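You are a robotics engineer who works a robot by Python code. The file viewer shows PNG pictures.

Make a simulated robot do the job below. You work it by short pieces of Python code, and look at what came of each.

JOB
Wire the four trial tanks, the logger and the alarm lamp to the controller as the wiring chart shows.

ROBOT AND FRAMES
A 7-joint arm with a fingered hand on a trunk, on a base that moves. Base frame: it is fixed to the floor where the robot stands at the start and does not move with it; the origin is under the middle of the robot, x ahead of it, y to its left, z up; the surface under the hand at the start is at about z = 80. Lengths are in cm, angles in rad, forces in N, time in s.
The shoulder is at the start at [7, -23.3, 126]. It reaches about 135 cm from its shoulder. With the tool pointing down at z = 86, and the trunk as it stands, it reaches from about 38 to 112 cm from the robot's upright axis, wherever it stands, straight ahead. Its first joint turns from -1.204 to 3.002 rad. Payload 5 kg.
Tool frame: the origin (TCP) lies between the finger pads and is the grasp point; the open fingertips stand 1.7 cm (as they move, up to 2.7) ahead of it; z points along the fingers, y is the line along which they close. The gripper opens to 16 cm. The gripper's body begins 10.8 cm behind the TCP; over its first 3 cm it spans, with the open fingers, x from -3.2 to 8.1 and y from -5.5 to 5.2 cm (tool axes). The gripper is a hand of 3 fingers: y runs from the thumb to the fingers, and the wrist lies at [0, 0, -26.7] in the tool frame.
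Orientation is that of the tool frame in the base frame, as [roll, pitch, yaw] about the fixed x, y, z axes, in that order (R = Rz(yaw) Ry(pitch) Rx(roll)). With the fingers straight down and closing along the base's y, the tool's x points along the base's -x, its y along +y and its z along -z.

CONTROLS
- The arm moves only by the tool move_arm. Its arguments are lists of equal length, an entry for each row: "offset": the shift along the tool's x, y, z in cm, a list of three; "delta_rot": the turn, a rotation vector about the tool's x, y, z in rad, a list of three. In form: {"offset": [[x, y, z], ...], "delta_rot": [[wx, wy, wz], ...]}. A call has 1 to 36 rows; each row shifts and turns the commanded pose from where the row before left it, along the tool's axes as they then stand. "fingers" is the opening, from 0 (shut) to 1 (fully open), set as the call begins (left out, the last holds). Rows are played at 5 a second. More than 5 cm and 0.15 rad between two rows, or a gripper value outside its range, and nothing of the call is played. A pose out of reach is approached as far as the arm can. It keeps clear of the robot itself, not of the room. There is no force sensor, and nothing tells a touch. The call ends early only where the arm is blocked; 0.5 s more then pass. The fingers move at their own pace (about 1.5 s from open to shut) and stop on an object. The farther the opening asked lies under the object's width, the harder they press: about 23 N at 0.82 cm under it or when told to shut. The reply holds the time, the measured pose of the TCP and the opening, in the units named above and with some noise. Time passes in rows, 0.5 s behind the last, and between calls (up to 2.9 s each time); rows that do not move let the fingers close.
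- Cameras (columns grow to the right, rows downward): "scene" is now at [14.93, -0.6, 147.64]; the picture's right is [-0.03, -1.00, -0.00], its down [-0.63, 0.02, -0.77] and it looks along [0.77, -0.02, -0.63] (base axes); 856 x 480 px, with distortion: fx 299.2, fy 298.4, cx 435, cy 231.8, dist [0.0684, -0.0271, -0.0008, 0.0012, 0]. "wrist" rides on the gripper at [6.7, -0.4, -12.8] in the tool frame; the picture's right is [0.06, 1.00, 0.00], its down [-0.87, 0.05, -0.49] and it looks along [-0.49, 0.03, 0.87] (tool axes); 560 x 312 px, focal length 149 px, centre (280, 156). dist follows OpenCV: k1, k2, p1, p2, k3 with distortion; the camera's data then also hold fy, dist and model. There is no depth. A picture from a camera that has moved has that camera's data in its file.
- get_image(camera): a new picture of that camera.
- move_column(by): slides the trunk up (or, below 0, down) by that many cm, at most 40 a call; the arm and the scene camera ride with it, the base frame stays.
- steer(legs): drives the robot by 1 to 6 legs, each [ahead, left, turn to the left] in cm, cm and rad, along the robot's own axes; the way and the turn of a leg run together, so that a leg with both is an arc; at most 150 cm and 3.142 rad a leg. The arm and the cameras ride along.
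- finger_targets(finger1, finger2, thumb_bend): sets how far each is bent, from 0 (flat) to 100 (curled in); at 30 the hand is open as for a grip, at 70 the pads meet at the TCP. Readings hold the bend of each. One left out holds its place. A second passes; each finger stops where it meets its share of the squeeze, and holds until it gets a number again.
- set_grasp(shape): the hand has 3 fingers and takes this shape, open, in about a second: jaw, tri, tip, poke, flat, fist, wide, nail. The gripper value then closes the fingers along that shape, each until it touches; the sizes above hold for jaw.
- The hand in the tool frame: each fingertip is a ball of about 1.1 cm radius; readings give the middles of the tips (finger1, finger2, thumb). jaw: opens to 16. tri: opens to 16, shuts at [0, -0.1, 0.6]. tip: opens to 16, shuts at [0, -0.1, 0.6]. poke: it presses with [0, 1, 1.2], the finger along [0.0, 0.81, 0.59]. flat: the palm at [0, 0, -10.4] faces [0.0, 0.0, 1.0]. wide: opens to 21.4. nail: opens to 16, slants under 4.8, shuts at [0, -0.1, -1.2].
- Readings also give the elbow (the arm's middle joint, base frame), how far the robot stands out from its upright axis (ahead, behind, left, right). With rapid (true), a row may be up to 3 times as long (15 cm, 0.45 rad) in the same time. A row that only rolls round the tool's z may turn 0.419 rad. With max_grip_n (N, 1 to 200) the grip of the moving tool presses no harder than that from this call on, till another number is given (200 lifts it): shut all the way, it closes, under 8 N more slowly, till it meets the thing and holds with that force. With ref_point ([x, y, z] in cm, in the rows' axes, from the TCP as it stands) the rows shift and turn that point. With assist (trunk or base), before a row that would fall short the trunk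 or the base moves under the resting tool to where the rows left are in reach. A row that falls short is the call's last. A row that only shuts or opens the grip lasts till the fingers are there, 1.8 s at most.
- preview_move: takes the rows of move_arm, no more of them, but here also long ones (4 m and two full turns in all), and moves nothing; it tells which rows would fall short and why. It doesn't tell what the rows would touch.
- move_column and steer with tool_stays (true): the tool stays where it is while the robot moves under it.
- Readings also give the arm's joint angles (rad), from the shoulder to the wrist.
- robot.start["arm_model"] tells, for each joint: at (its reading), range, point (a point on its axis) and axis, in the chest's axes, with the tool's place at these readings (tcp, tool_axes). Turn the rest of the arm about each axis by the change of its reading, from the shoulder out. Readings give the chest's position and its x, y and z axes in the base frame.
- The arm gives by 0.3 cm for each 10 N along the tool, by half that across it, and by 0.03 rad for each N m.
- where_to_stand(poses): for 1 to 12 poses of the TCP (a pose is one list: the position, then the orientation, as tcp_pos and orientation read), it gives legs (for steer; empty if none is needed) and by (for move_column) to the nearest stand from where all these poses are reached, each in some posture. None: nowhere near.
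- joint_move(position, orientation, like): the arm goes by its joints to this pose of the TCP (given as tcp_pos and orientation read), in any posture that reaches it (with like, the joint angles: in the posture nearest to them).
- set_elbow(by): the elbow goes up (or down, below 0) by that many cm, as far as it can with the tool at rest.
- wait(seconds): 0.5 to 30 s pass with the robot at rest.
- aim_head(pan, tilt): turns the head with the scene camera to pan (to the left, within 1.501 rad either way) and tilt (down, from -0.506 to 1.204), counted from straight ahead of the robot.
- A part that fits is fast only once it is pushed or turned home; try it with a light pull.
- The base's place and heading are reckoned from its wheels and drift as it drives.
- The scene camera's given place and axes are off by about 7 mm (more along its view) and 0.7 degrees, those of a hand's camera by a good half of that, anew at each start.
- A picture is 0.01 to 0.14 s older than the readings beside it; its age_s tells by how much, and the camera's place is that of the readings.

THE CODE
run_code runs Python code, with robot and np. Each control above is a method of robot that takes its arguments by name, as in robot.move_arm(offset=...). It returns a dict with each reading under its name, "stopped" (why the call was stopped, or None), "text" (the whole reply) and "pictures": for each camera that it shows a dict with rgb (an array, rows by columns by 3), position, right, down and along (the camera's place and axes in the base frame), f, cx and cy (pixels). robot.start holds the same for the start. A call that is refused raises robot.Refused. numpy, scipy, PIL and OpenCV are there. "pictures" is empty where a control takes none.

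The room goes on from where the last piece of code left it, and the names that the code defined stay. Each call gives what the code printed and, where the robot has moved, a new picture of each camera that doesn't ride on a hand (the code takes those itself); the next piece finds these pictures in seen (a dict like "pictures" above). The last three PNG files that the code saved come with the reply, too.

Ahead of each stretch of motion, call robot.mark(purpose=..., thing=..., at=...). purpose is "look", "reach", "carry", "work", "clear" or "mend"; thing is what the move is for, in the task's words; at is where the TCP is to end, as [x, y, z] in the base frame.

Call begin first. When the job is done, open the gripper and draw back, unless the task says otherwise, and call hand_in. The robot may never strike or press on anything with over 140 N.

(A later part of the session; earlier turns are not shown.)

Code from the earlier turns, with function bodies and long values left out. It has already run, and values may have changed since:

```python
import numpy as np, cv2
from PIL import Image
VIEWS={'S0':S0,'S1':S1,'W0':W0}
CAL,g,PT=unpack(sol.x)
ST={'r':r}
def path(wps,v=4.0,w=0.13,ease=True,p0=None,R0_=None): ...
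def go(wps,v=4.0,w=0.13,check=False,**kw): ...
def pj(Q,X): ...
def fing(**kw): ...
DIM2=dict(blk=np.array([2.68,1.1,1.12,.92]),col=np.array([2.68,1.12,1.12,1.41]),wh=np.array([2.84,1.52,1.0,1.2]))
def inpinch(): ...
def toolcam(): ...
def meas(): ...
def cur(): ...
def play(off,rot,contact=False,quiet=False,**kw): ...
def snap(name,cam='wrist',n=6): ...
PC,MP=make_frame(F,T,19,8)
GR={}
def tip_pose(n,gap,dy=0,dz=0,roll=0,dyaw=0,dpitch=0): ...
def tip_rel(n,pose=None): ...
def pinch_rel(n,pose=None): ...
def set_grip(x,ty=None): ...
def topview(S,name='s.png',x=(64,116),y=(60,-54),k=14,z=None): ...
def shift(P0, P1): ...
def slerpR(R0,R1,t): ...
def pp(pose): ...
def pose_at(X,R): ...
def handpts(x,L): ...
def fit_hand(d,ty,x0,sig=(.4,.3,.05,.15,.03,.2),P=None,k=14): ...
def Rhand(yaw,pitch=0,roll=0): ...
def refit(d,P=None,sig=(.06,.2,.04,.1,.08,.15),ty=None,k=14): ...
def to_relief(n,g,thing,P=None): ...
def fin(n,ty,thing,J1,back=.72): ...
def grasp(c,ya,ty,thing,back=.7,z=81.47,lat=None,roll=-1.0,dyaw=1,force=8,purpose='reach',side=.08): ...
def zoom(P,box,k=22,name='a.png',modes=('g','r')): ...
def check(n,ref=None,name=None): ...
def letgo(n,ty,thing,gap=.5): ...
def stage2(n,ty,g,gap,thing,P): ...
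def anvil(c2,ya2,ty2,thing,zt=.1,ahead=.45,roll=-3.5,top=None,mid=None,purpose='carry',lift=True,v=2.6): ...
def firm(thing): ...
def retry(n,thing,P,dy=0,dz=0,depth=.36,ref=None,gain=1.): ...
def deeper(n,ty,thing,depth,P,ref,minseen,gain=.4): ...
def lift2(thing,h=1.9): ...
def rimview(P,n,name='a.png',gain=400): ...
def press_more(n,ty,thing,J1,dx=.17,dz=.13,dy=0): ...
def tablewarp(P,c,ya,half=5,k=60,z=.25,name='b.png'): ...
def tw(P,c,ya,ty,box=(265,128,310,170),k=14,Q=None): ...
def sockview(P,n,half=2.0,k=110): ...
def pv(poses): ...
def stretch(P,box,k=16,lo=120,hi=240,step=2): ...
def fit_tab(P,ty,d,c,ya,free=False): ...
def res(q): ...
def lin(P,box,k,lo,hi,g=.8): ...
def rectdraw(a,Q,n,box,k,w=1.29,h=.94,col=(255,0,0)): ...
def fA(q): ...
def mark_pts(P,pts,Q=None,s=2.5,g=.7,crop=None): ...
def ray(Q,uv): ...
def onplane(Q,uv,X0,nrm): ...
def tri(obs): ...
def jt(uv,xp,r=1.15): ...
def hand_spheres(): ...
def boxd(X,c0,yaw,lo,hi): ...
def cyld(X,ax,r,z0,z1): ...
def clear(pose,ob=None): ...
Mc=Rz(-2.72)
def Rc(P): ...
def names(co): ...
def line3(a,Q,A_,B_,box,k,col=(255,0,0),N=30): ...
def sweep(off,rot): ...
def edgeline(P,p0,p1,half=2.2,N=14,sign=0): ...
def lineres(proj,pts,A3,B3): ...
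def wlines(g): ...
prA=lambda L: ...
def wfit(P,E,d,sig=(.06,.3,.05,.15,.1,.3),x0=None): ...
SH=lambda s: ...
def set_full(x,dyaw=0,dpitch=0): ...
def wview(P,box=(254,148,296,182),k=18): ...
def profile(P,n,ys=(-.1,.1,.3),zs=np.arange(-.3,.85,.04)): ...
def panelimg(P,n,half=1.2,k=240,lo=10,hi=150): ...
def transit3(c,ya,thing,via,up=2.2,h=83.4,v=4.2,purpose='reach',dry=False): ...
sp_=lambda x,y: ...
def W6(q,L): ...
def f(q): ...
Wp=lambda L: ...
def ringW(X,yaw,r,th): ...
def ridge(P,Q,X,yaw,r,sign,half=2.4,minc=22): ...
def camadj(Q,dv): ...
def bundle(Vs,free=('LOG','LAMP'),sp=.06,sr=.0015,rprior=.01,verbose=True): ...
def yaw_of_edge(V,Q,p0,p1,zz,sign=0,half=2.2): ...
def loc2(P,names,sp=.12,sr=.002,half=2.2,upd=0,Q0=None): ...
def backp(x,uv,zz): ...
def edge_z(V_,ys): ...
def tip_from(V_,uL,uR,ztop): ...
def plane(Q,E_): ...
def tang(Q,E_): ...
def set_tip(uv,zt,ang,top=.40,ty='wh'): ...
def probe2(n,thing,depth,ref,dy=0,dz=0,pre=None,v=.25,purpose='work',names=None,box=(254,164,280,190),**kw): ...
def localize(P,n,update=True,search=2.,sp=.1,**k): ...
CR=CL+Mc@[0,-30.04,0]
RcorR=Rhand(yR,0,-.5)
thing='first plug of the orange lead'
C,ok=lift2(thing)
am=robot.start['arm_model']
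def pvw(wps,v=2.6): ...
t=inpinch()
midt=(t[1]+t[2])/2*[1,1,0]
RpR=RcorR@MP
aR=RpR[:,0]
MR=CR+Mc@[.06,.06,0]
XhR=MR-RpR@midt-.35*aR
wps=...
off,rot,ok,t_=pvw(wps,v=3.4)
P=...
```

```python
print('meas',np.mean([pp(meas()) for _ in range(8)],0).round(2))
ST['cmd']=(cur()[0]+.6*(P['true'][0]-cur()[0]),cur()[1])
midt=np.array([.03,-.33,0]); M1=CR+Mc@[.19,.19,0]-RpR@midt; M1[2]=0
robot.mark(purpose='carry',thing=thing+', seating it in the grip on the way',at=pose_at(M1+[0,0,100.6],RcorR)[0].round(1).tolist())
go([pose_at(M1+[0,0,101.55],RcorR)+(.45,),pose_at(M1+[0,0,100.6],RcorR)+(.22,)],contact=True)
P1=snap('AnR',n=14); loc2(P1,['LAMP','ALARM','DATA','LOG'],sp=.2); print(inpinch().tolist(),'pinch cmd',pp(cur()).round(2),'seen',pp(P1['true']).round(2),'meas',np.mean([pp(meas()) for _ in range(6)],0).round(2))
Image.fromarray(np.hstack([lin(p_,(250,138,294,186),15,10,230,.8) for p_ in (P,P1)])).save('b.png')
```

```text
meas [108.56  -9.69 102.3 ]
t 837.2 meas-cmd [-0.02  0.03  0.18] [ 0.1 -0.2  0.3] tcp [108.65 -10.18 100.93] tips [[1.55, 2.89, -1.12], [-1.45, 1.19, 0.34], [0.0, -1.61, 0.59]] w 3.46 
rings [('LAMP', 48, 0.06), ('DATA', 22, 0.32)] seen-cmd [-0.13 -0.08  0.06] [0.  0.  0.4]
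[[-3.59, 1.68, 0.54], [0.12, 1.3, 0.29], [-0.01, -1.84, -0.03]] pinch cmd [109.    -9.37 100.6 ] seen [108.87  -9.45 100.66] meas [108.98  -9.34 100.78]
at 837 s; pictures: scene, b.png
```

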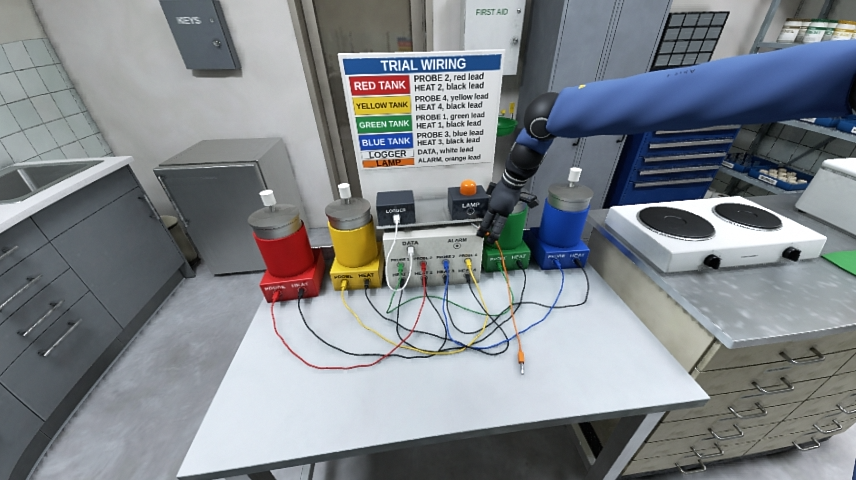

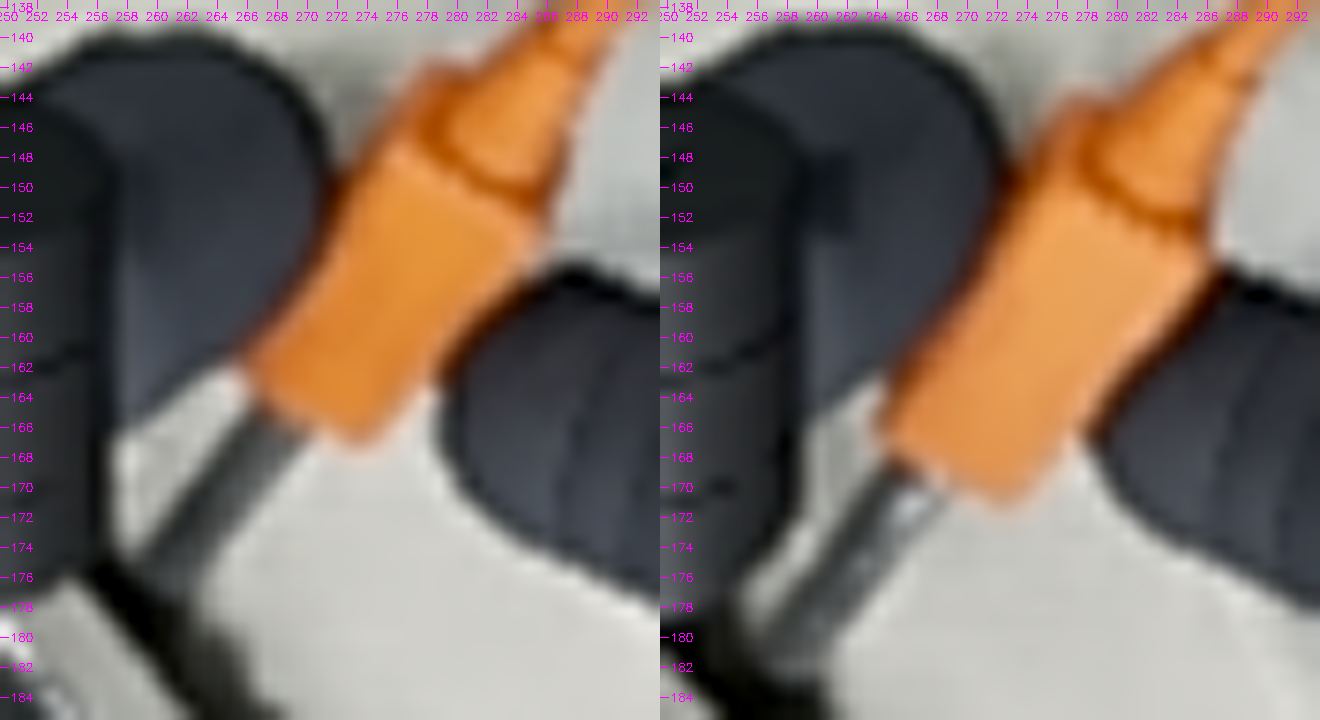

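```python
d0={(-1,-1,1):(276.0,146.6),(-1,1,1):(286.2,152.3),(1,1,1):(273.5,167.6),(1,-1,1):(264.9,162.8),(-1,-1,-1):(278.6,141.4),'t':(260.3,176.0)}
xh=fit_hand(d0,'or',[.35,-.3,-.55,-.05,.15,0],sig=(.1,.3,.1,.15,.2,.2),P=P,k=14)
d={(-1,-1,1):(275.5,149.0),(-1,1,1):(286.4,154.3),(1,1,1):(272.8,171.7),(1,-1,1):(263.3,166.8),(-1,-1,-1):(277.2,143.2),'t':(258.0,181.6)}
x1=fit_hand(d,'or',[.35,-.3,-.15,-.05,.2,0],sig=(.1,.3,.3,.15,.2,.2),P=P1,k=14)
Image.fromarray(np.hstack([P['fitim'],P1['fitim']])).save('a.png')
p,R=P1['true']; W=p+handpts(x1,[[a_,0,-.55] for a_ in (-1.34,-.7,-.35,0,.5,1.34)])@R.T; print(((W-CR)@Mc).round(2))
print(((p+np.array(ST['r']['fingertips'])@R.T-CR)@Mc).round(2))
im=mark_pts(P1,{'CR':CR,'b':CR-[0,0,4],'b2':CR-[0,0,12],'k':CR+Mc@[4,0,0],'l':CR+Mc@[0,7,0],'l2':CR+Mc@[0,16,0]},s=6,g=1.3); Image.fromarray(im[6*75:6*215,6*210:6*350]).save('b.png')
```

```text
in hand [ 0.43 -0.21 -0.52] [-3.6  8.8  7.2] sd [0.07 0.03 0.07] [0.6 0.8 2. ] res [ 0.4 -0.2 -0.1 -0.  -0.   0.6 -0.3  0.3 -0.1 -0.4  0.2 -0.3]
in hand [ 0.34 -0.29  0.04] [-4.4 15.   3.6] sd [0.09 0.03 0.08] [0.6 0.9 2. ] res [ 0.5 -0.4 -0.4 -0.1 -0.1  0.3 -0.   0.3 -0.2  0.2  0.1 -0.3]
[[-0.63 -0.38 -0.38]
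 [-0.17  0.02 -0.21]
 [ 0.09  0.25 -0.12]
 [ 0.34  0.47 -0.03]
 [ 0.71  0.79  0.1 ]
 [ 1.32  1.32  0.32]]
[[-3.91 -1.06  0.99]
 [-1.03  1.32  0.74]
 [ 1.12 -0.98  0.45]]
at 837 s; pictures: a.png, b.png
```

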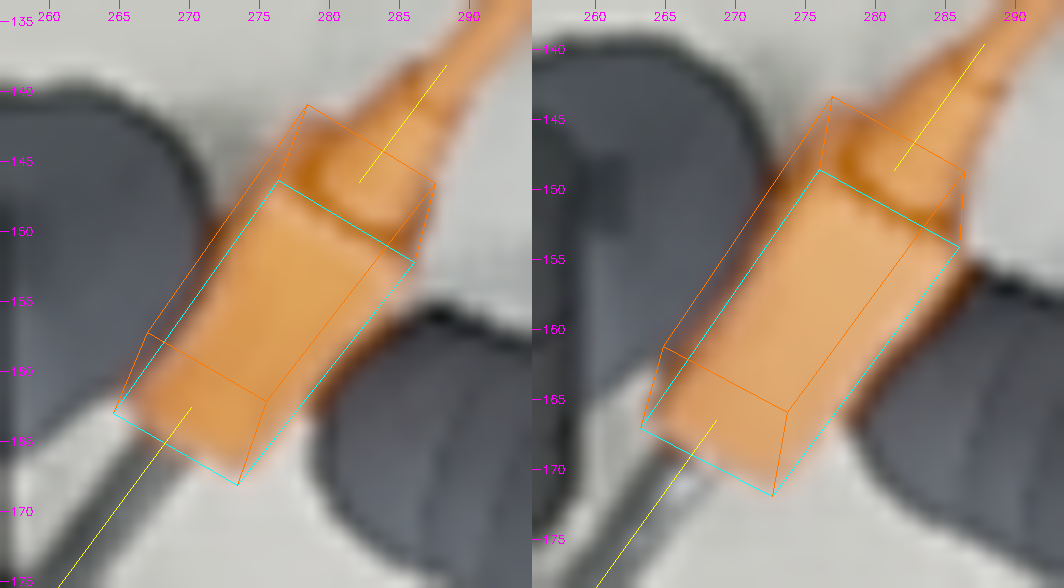

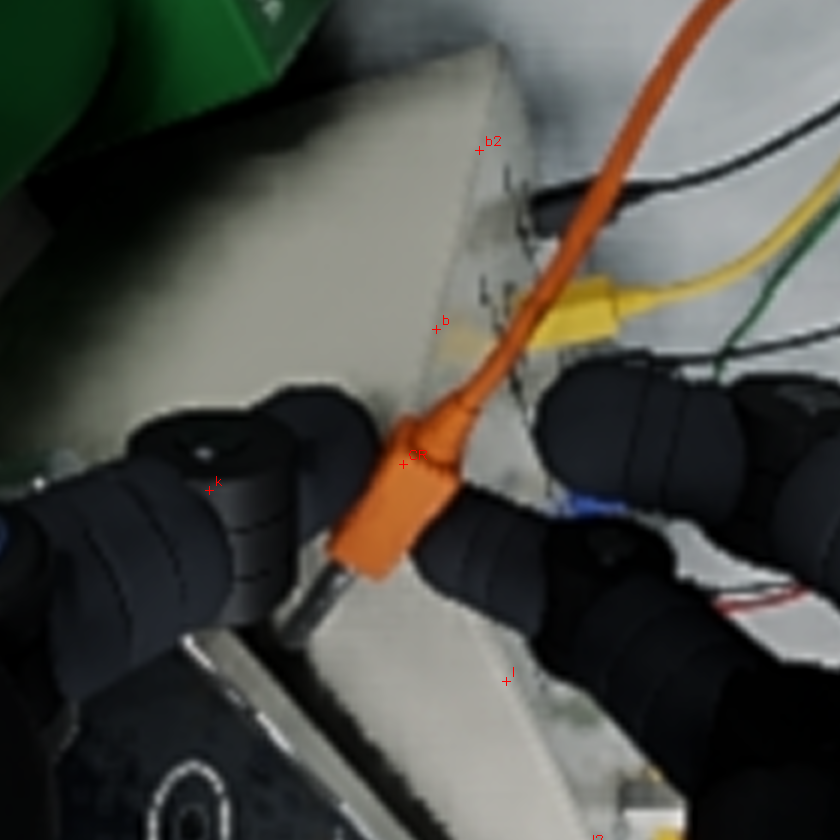

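```python
X2=pp(cur())+RpR@np.array([.32,-.08,0]); X2[2]=100.58
go([pose_at(X2,RcorR)+(.13,)],contact=True)
P2=snap('AnR',n=14); loc2(P2,['LAMP','ALARM','DATA','LOG'],sp=.2); print(inpinch().tolist(),'pinch cmd',pp(cur()).round(2),'seen',pp(P2['true']).round(2),'meas',np.mean([pp(meas()) for _ in range(6)],0).round(2))
Image.fromarray(np.hstack([lin(p_,(250,138,294,186),15,10,230,.8) for p_ in (P1,P2)])).save('b.png')
```

```text
t 838.5 meas-cmd [0.   0.07 0.14] [0.  0.  0.2] tcp [108.94 -10.02 100.91] tips [[1.55, 2.89, -1.12], [-1.45, 1.19, 0.34], [0.01, -1.6, 0.58]] w 3.49 
rings [('LAMP', 48, 0.09), ('DATA', 25, 0.41)] seen-cmd [-0.17 -0.26  0.17] [0.  0.  0.1]
[[-3.59, 1.68, 0.54], [0.12, 1.3, 0.29], [-0.02, -1.84, -0.02]] pinch cmd [109.29  -9.22 100.58] seen [109.12  -9.48 100.75] meas [109.3   -9.14 100.72]
at 840 s; pictures: scene, b.png
```

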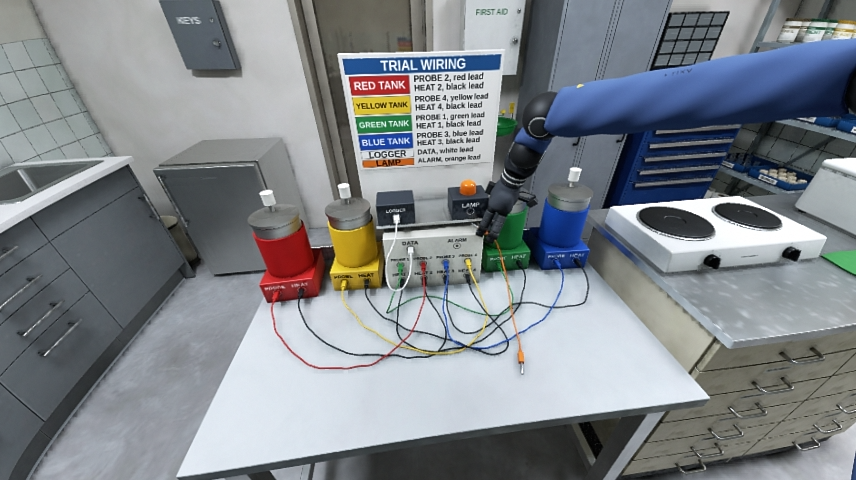

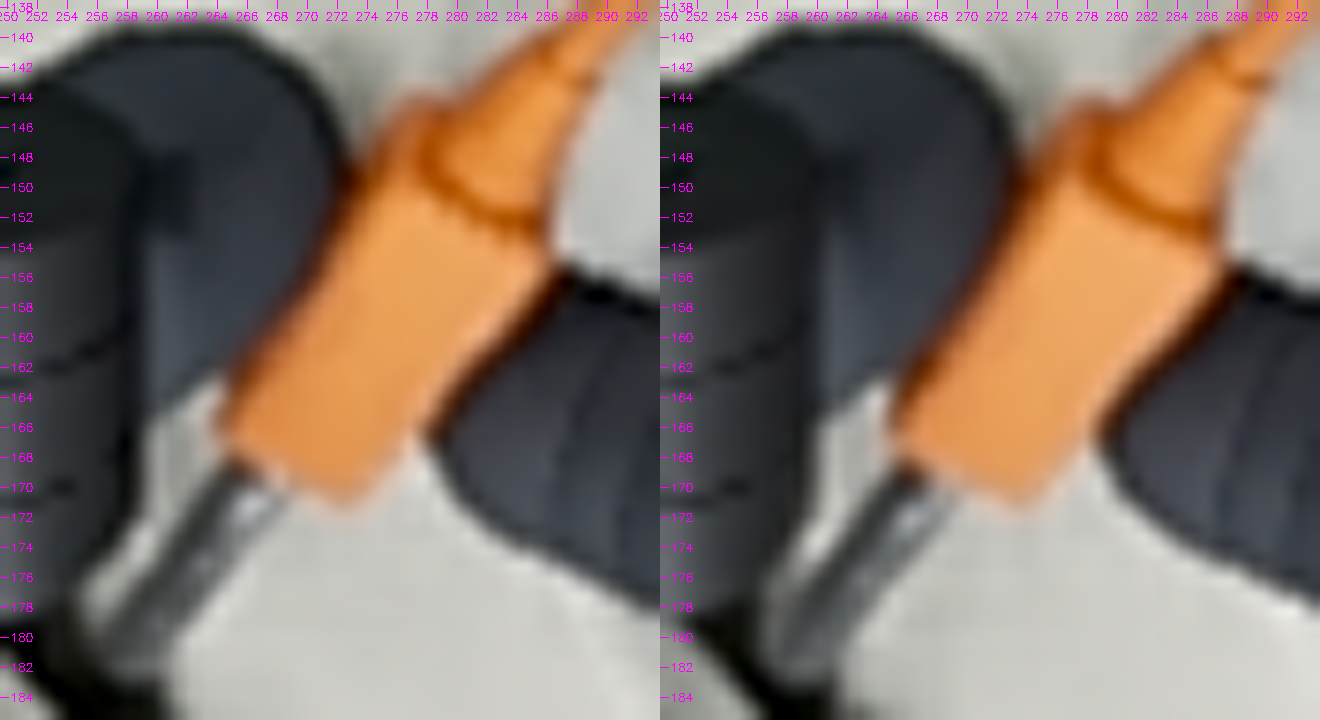

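```python
X3=pp(cur())+RpR@np.array([.35,0,0]); X3[2]=100.58
go([pose_at(X3,RcorR)+(.14,)],contact=True)
P3=snap('AnR',n=14); loc2(P3,['LAMP','ALARM'],sp=.1); print(inpinch().tolist(),'pinch cmd',pp(cur()).round(2),'seen',pp(P3['true']).round(2),'meas',np.mean([pp(meas()) for _ in range(6)],0).round(2))
Image.fromarray(np.hstack([lin(p_,(250,138,294,186),15,10,230,.8) for p_ in (P2,P3)])).save('b.png')
```

```text
t 840.4 meas-cmd [-0.05 -0.32  0.19] [-0.  -0.  -0.1] tcp [109.2   -9.78 100.91] tips [[1.55, 2.89, -1.12], [-1.52, 1.28, 0.45], [0.05, -1.41, 0.58]] w 3.27 
rings [('LAMP', 46, 0.09)] seen-cmd [-0.19 -0.38  0.12] [0. 0. 0.]
[[-3.59, 1.68, 0.54], [0.19, 1.41, 0.19], [-0.13, -1.68, -0.06]] pinch cmd [109.55  -8.98 100.58] seen [109.35  -9.36 100.7 ] meas [109.5   -9.3  100.77]
at 840 s; pictures: scene, b.png
```

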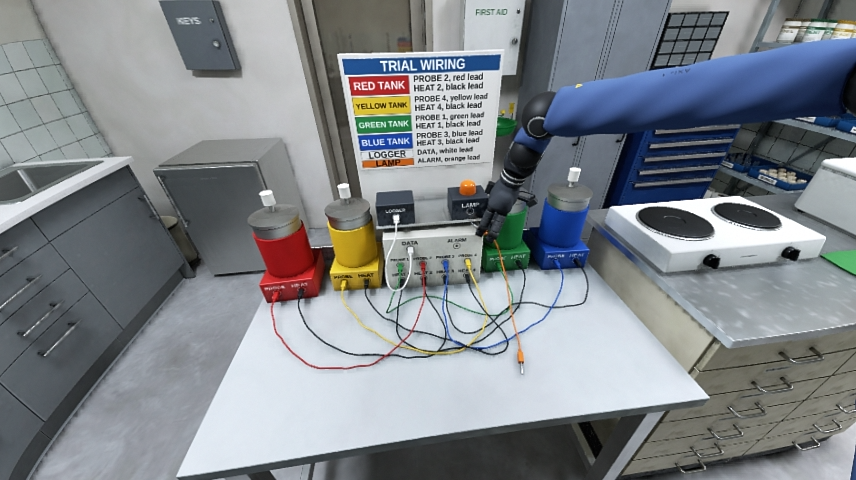

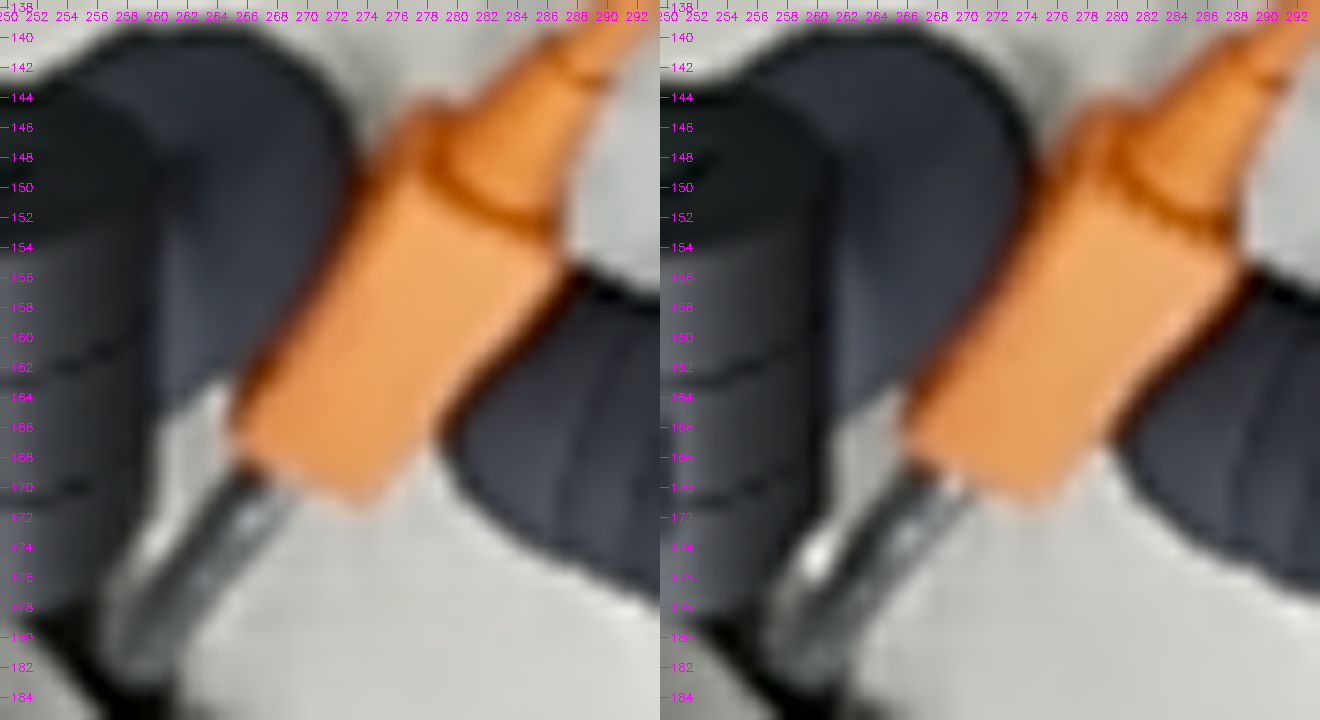

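```python
X4=pp(cur())+RpR@np.array([-.85,0,0]); X4[2]=101.15
robot.mark(purpose='carry',thing=thing+', firming the grip',at=pose_at(X4,RcorR)[0].round(1).tolist())
go([pose_at(pp(cur())+RpR@np.array([-.5,0,.2]),RcorR)+(.3,),pose_at(X4,RcorR)+(.3,)],contact=True,max_grip_n=200)
fing(finger2=73,thumb_bend=70)
F=snap('AnR2',n=20); loc2(F,['LAMP','ALARM'],sp=.1); print(inpinch().tolist(),'pinch cmd',pp(cur()).round(2),'seen',pp(F['true']).round(2),'meas',np.mean([pp(meas()) for _ in range(6)],0).round(2))
Image.fromarray(np.hstack([lin(p_,(250,138,294,186),15,10,230,.8) for p_ in (P3,F)])).save('b.png')
Image.fromarray(mark_pts(F,{'CR':CR,'b':CR-[0,0,8],'LAMP':PT['LAMP'],'AL':PT['ALARM']})).save('a.png')
```

```text
t 841.8 meas-cmd [ 0.08  0.06 -0.03] [ 0.1 -0.   0.3] tcp [108.57 -10.36 101.48] tips [[1.55, 2.89, -1.12], [-1.52, 1.28, 0.45], [-0.01, -1.33, 0.59]] w 3.27 
t 843.1 bend [66.0, 71.0, 69.0] tips [[1.55, 2.89, -1.12], [-1.46, 0.88, 0.39], [-0.07, -1.54, 0.72]] d 2.81 
rings [('LAMP', 48, 0.07)] seen-cmd [-0.05  0.01 -0.05] [-0. -0. -0.]
[[-3.59, 1.68, 0.54], [0.27, 1.02, 0.28], [0.07, -1.75, -0.14]] pinch cmd [108.92  -9.55 101.15] seen [108.87  -9.54 101.1 ] meas [108.93  -9.45 101.23]
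at 845 s; pictures: scene, b.png, a.png
```

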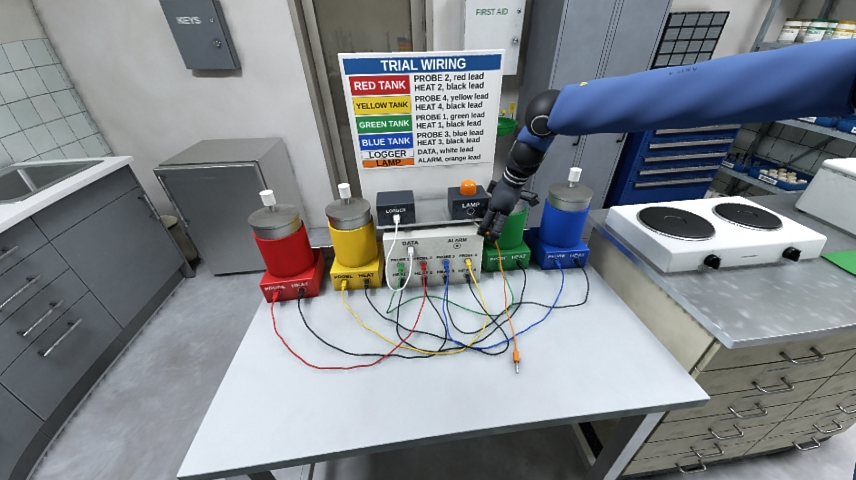

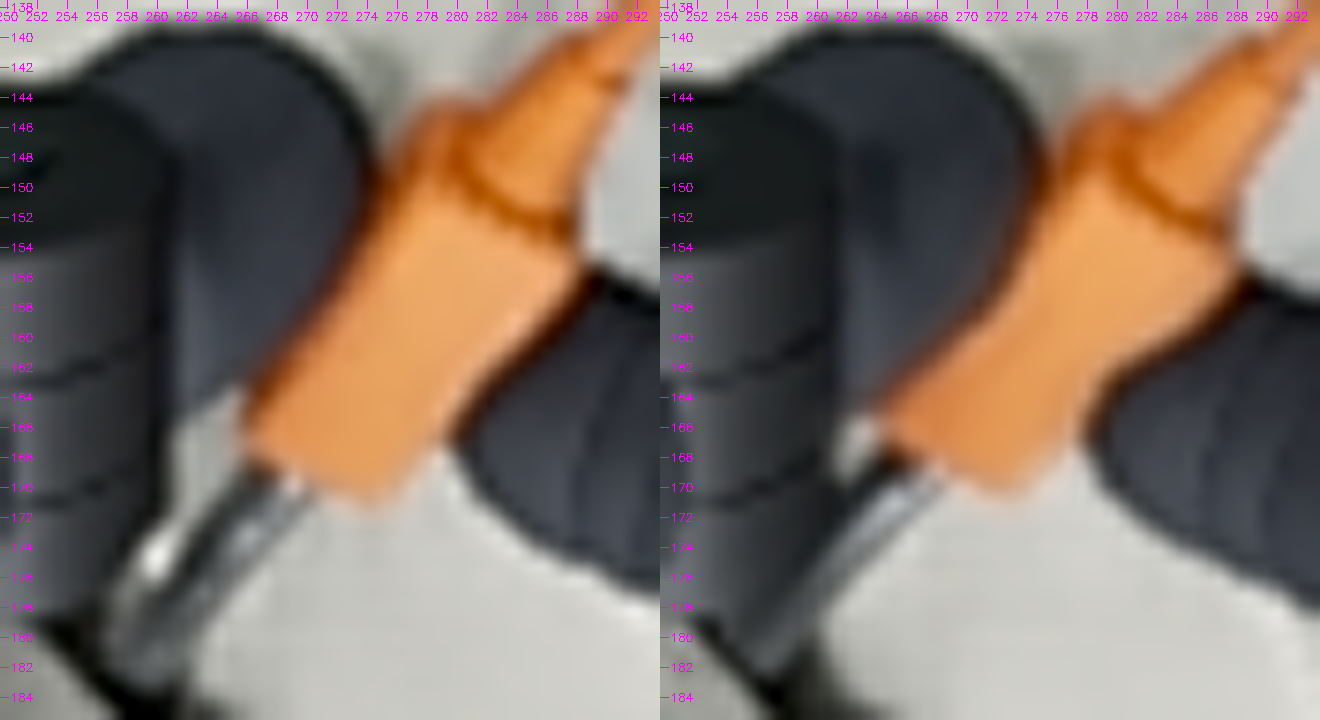

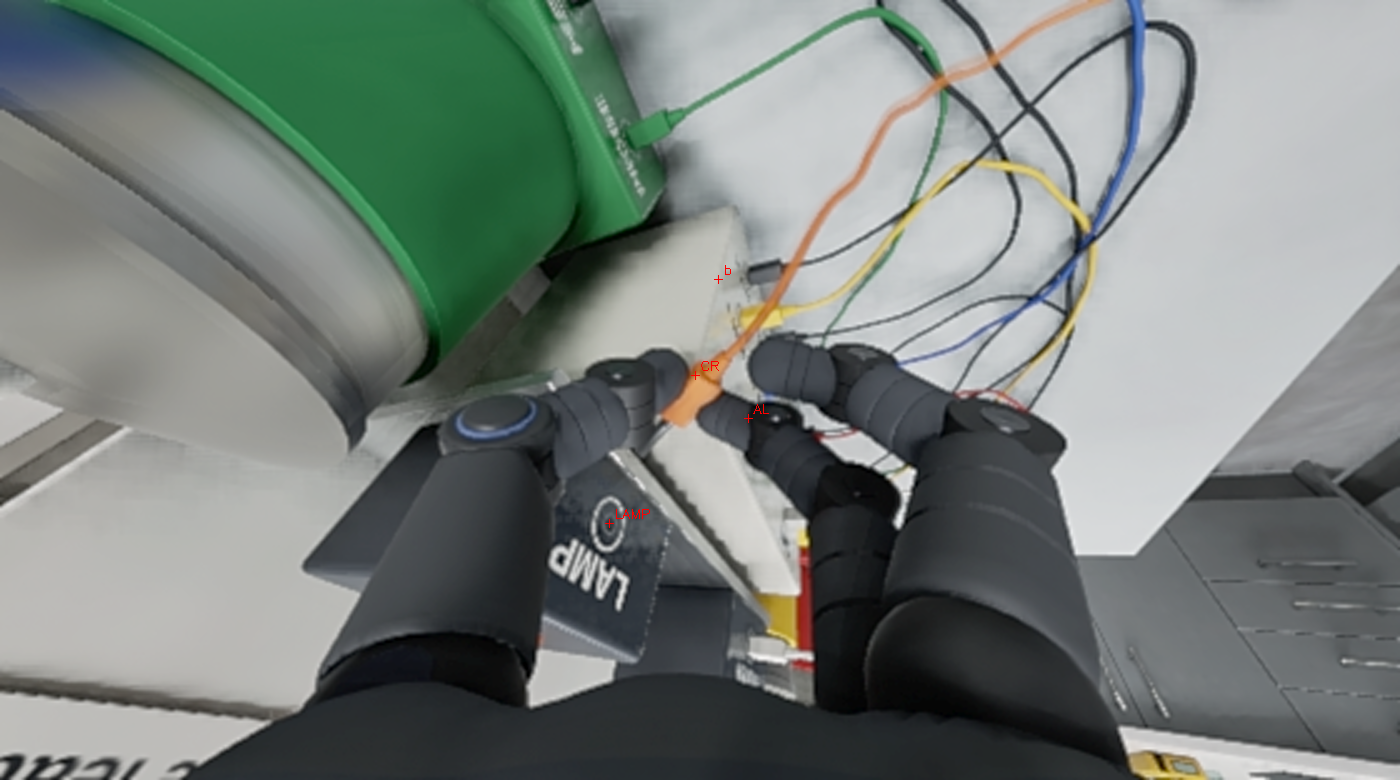

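```python
d={(-1,-1,1):(277.8,148.5),(-1,1,1):(288.2,154.7),(1,1,1):(272.8,170.7),(1,-1,1):(263.4,165.8),(-1,-1,-1):(278.5,143.6),'t':(256.5,181.3)}
xf=fit_hand(d,'or',[.35,-.3,0.02,-.15,.25,0],sig=(.1,.3,.12,.15,.2,.2),P=F,k=16); Image.fromarray(F['fitim']).save('a.png')
set_grip(xf,'or'); n='ALARM'
for g_,dp in ((1,0),(-.4,0),(-1,0),(-1.5,0),(-2.1,0),(-2.1,5),(-2.1,8)):
    tg=tip_pose(n,g_,dpitch=dp); print(g_,dp,pinch_rel(n,tg),clear(tg))
tg=tip_pose(n,.8); X0=pp(cur())
wps=[pose_at(X0+[-1.0,-.7,.3],RcorR)+(.7,),pose_at([105.3,-8.5,100.8],slerpR(RcorR,tg[1],.35)),pose_at([103.6,-4.3,98],slerpR(RcorR,tg[1],.8)),tip_pose(n,1.7,dz=.3,dy=-.2),tg+(.8,)]
off,rot,ok,t_=pvw(wps,v=2.2); print(len(off),t_,sweep(off,rot))
print(pvw(wps+[tip_pose(n,-2.1)],v=2.2)[3])
```

```text
in hand [ 0.34 -0.21 -0.04] [-9.  17.1  3.5] sd [0.07 0.03 0.07] [0.6 0.9 2.1] res [ 0.4 -0.2 -0.6 -0.4 -0.2  0.9  0.2  0.6  0.1 -0.3 -0.  -0.6]
tip in pinch [ 4.06 -0.8   1.12]
1 0 [-5.28  0.15  0.15] {'ctrl': (np.float64(1.72), 'th2')}
-0.4 0 [-3.88  0.15  0.15] {'ctrl': (np.float64(0.49), 'th2')}
-1 0 [-3.28  0.15  0.15] {'ctrl': (np.float64(0.06), 'th2')}
-1.5 0 [-2.78  0.15  0.15] {'ctrl': (np.float64(-0.33), 'th1')}
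-2.1 0 [-2.18  0.15  0.15] {'ctrl': (np.float64(-0.87), 'th1')}
-2.1 5 [-2.18  0.15 -0.23] {'ctrl': (np.float64(-0.61), 'th1')}
-2.1 8 [-2.16  0.15 -0.45] {'ctrl': (np.float64(-0.5), 'th1')}
10 every row is in reach
fingertips at the last pose, as now bent (base frame): [[101.0, 0.1, 97.8], [104.5, 0.0, [(1.1, 0.9), (1.4, 1.5), (1.3, 2.0), (1.9, 1.3), (9.0, 0.4), (9.0, 1.0), (9.0, 1.4), (2.5, 1.7), (2.0, 1.3), (1.5, 0.8)]
every row is in reach
fingertips at the last pose, as now bent (base frame): [[103.9, -0.1, 97.8], [107.4, -0.
at 845 s; pictures: scene, a.png
```

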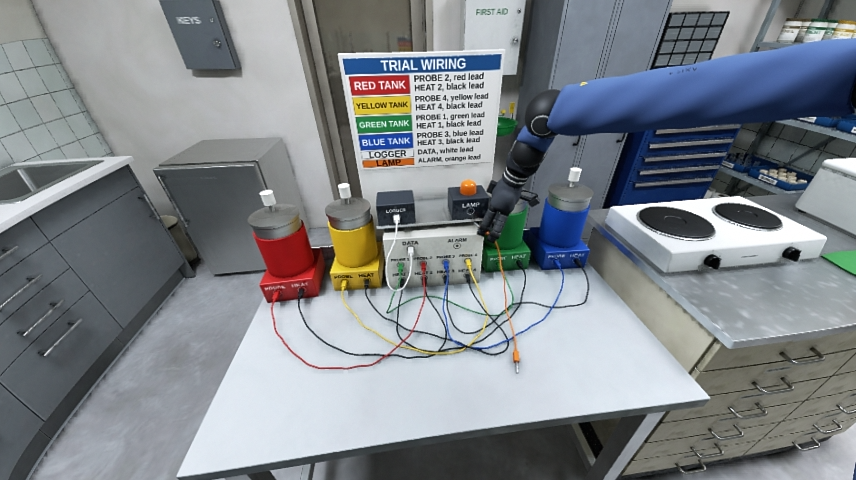

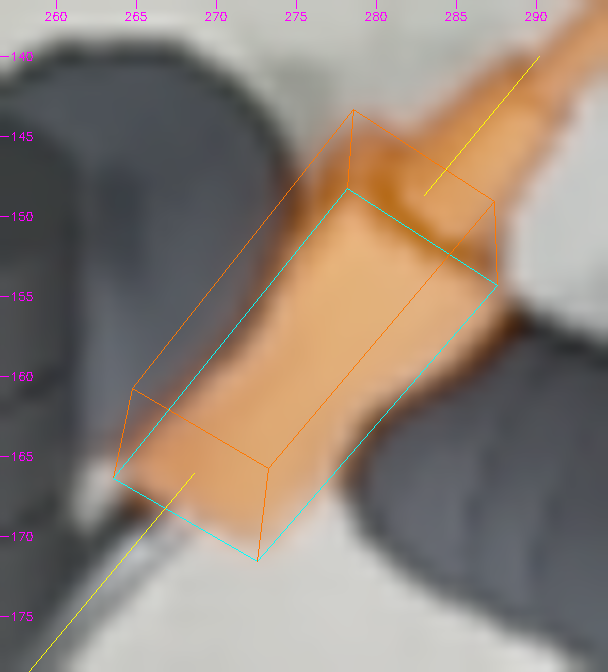

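```python
tg=tip_pose(n,1.0)
wps=[pose_at(X0+[-1.1,-.7,.3],RcorR)+(.7,),pose_at([104.4,-8.6,100.9],slerpR(RcorR,tg[1],.35)),pose_at([102.9,-4.4,98.2],slerpR(RcorR,tg[1],.8)),tip_pose(n,1.9,dz=.3,dy=-.2),tg+(.8,)]
off,rot,ok,t_=pvw(wps,v=2.2); print(len(off),t_,sweep(off,rot))
if ok:
    robot.mark(purpose='carry',thing=thing,at=tg[0].round(1).tolist()); play(off,rot)
    P=snap('ALa',n=24); loc2(P,['ALARM','DATA','LAMP','LOG']); print(tip_rel(n,P['true']),inpinch().tolist())
    Image.fromarray(mark_pts(P,{'LAMP':PT['LAMP'],'AL':PT['ALARM']})).save('a.png')
    Image.fromarray(np.hstack([lin(P,(240,138,294,200),12,10,230,.8),lin(P,(242,164,273,195),24,10,190,.7)])).save('b.png')
```

```text
10 every row is in reach
fingertips at the last pose, as now bent (base frame): [[100.8, 0.1, 97.8], [104.3, 0.1, [(1.1, 0.9), (1.4, 1.5), (1.5, 2.1), (9.0, 1.5), (9.0, 1.2), (9.0, 1.8), (9.0, 2.0), (9.0, 2.0), (2.2, 1.5), (1.7, 1.0)]
t 847.1 meas-cmd [-0.06  0.14  0.15] [0.2 0.1 0.5] tcp [103.48  -1.68  96.76] tips [[1.55, 2.89, -1.12], [-1.55, 1.03, 0.36], [0.03, -1.32, 0.56]] w 3.2 
rings [('ALARM', 29, 0.02)] seen-cmd [-0.06  0.1  -0.  ] [0. 0. 0.]
(array([-1.11,  0.23,  0.11]), array([ 0.3, -0.1,  0.1])) [[-3.59, 1.68, 0.54], [0.28, 1.2, 0.32], [-0.15, -1.59, -0.04]]
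at 847 s; pictures: scene, a.png, b.png
```

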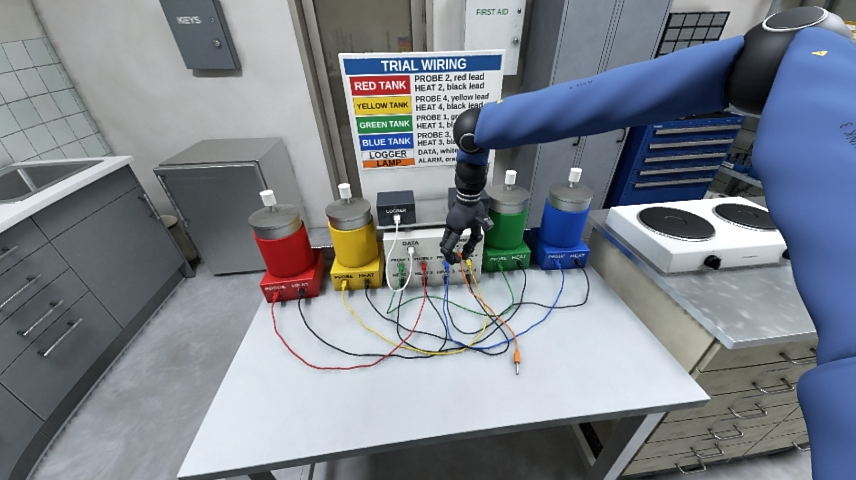

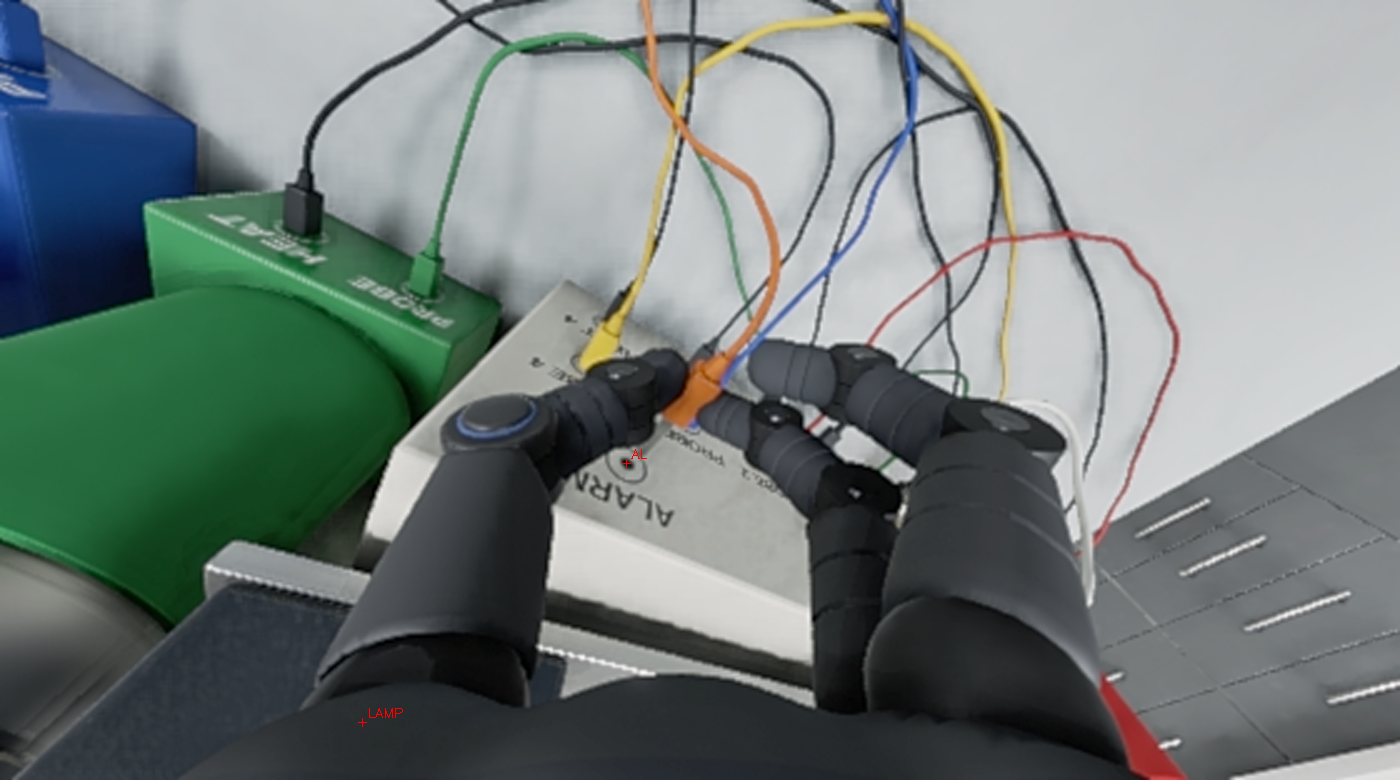

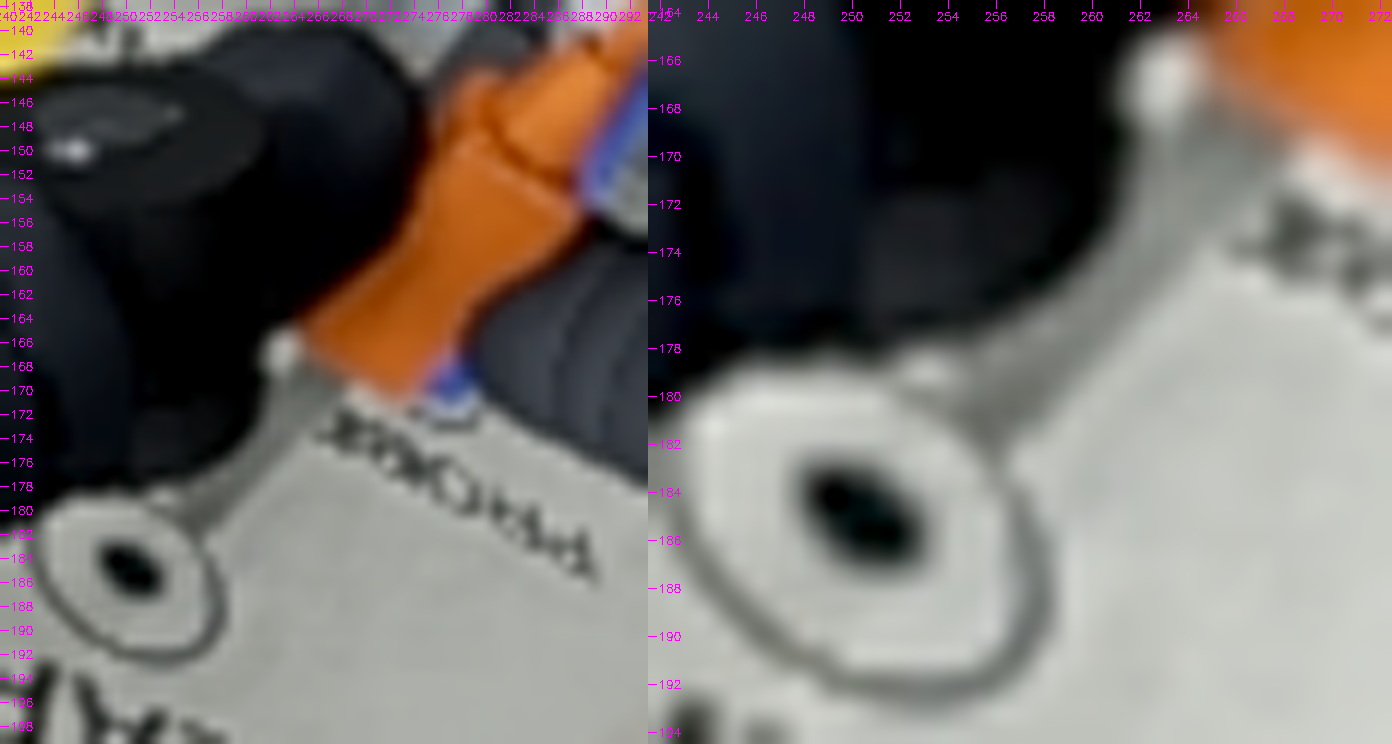

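```python
d={(-1,-1,1):(278.0,148.6),(-1,1,1):(288.3,154.7),(1,1,1):(273.0,170.9),(1,-1,1):(263.6,165.7),(-1,-1,-1):(278.8,143.5),'t':(255.5,180.7)}
xg=refit(d,P,sig=(.06,.2,.05,.1,.08,.15)); set_grip(xg,'or')
ST['cmd']=(cur()[0]+.8*(P['true'][0]-cur()[0]),cur()[1]); print(tip_rel(n))
tg=tip_pose(n,.55); robot.mark(purpose='carry',thing=thing,at=tg[0].round(1).tolist())
go([tg+(.3,)],v=.3,w=.05,contact=True)
Pb=snap('ALb',n=30); loc2(Pb,['ALARM','DATA']); print(tip_rel(n,Pb['true']),inpinch().tolist())
def pinview(P,n,box=(244,164,273,193),k=25,lo=10,hi=210):
    a=lin(P,box,k,lo,hi,.9); b=a.copy(); D=DIM2['or']
    for L_ in [[D[0]/2+al,s_*.3175,0] for al in (0,1,2) for s_ in (-1,1)]+[[D[0]/2+D[3],0,0]]:
        u=pj(toolcam(),handpts(GR['x'],[L_]))[0]; cv2.circle(b,(int((u[0]-box[0]+.5)*k),int((u[1]-box[1]+.5)*k)),2,(255,0,0),-1)
    u=pj(P['Q'],PT[n])[0]; cv2.circle(b,(int((u[0]-box[0]+.5)*k),int((u[1]-box[1]+.5)*k)),2,(0,255,0),-1); return a,b
a,b=pinview(Pb,n); Image.fromarray(np.hstack([b,cv2.resize(panelimg(Pb,n,hi=210),(725,725))])).save('a.png')
```

```text
in hand [ 0.33 -0.21 -0.05] [-10.3  17.1   2.5] piv change [-0.    0.   -0.01] sd [0.04 0.03 0.04] [0.6 0.8 2.1] res [ 0.7 -0.2 -0.4 -0.3 -0.6  0.6 -0.1  0.5  0.  -0.2  0.4 -0.4]
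tip in pinch [ 4.04 -0.89  1.11]
(array([-1.11,  0.11,  0.1 ]), array([-1. , -0.1, -0.3]))
t 848.1 meas-cmd [ 0.12 -0.05 -0.08] [-0.1 -0.2 -0.2] tcp [103.98  -1.83  96.65] tips [[1.55, 2.89, -1.12], [-1.55, 1.03, 0.36], [0.03, -1.32, 0.56]] w 3.2 
rings [('ALARM', 29, 0.07)] seen-cmd [-0.    0.   -0.01] [-0. -0. -0.]
(array([-0.55,  0.  , -0.01]), array([-0.,  0.,  0.])) [[-3.59, 1.68, 0.54], [0.28, 1.2, 0.32], [-0.15, -1.59, -0.04]]
at 848 s; pictures: scene, a.png
```

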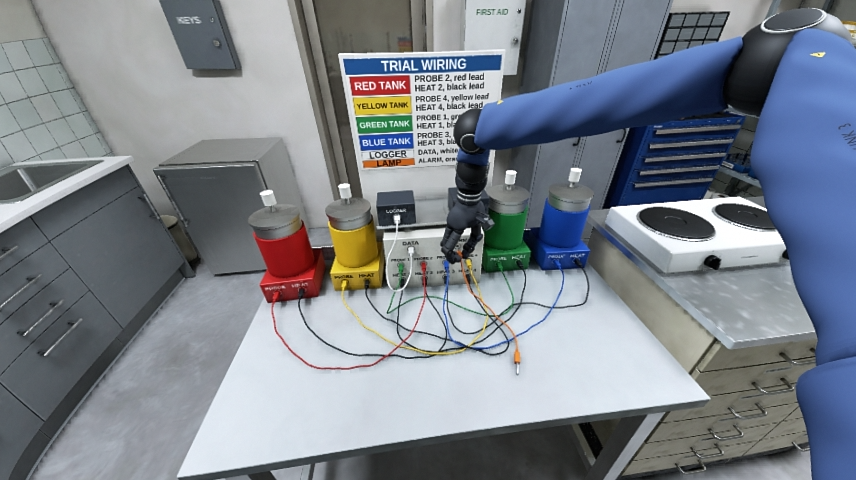

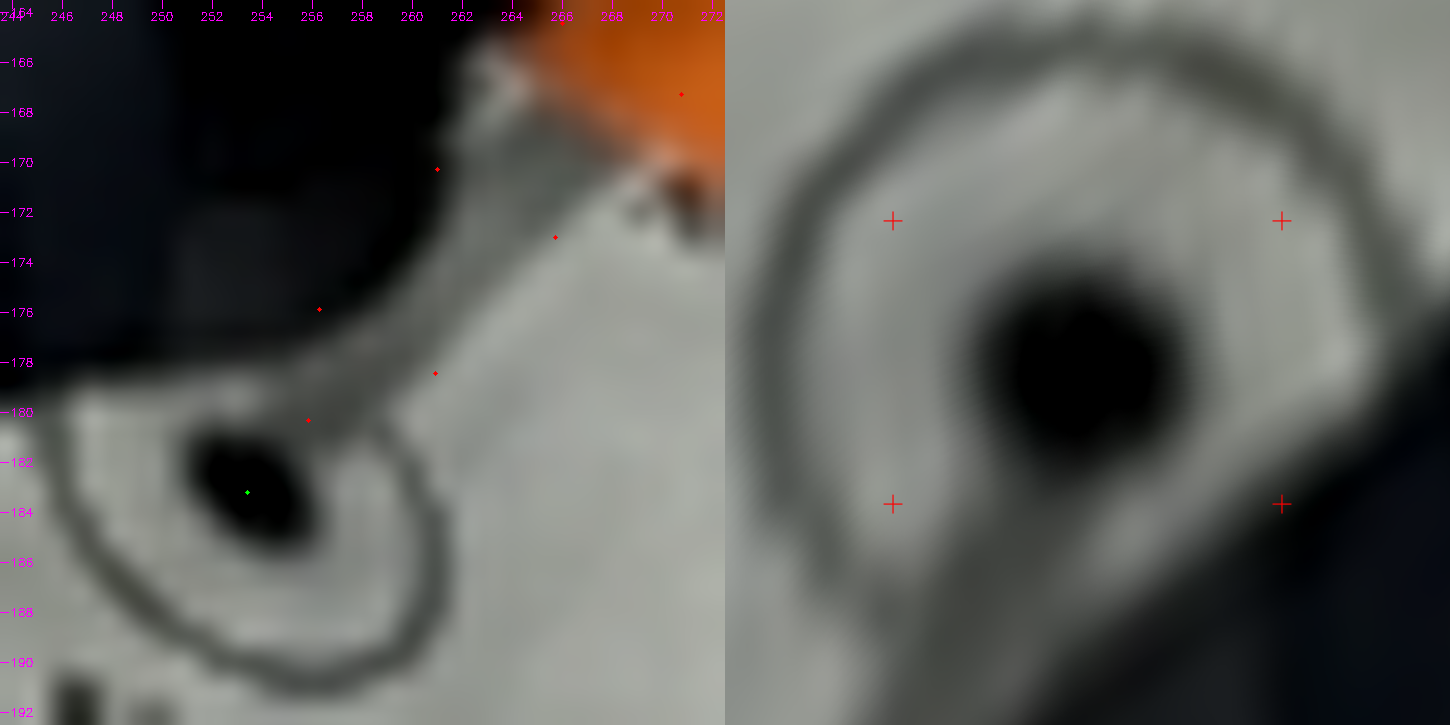

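```python
def probe3(n,thing,depth,ref,dy=0,dz=0,pre=None,v=.25,purpose='work',box=(244,164,273,193),hi=210,**kw):
    robot.mark(purpose=purpose,thing=thing,at=tip_pose(n,-depth,**kw)[0].round(1).tolist())
    w=[tip_pose(n,pre,dy=dy,dz=dz,**kw)+(.3,)] if pre is not None else []
    go(w+[tip_pose(n,-depth,dy=dy,dz=dz,**kw)+(v,)],contact=True)
    P=snap(n+'c',n=24); loc2(P,[n]+(['DATA'] if n=='ALARM' else ['ALARM','DATA','LOG']),sp=.2); m=np.mean([tip_rel(n,meas())[0] for _ in range(3)],0)
    print('tip cmd',tip_rel(n)[0],'seen',*tip_rel(n,P['true']),'meas',m.round(2),inpinch().tolist()); shift(ref,P)
    a,b=pinview(P,n,box,hi=hi); Image.fromarray(np.hstack([b,cv2.resize(panelimg(P,n,hi=hi),(725,725))])).save('a.png')
    Image.fromarray(np.hstack([lin(V_,(248,140,294,190),14,10,230,.8) for V_ in (ref,P)])).save('b.png'); return P
Pc=probe3(n,thing,.35,Pb,dy=.01)
```

```text
t 849.2 meas-cmd [ 0.03 -0.13 -0.  ] [-0.1 -0.4 -0.3] tcp [104.88  -1.86  96.65] tips [[1.55, 2.89, -1.12], [-1.47, 1.2, 0.42], [0.03, -1.32, 0.56]] w 3.18 
rings [('ALARM', 26, 0.09)] seen-cmd [-0.03 -0.11  0.01] [0. 0. 0.]
tip cmd [ 0.35  0.01 -0.  ] seen [ 0.32 -0.1   0.01] [ 0. -0. -0.] meas [ 0.4  -0.14  0.03] [[-3.59, 1.68, 0.54], [0.16, 1.32, 0.22], [-0.15, -1.59, -0.04]]
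plug shift px [ 0.125 -0.5  ] match 0.94
at 849 s; pictures: scene, a.png, b.png
```

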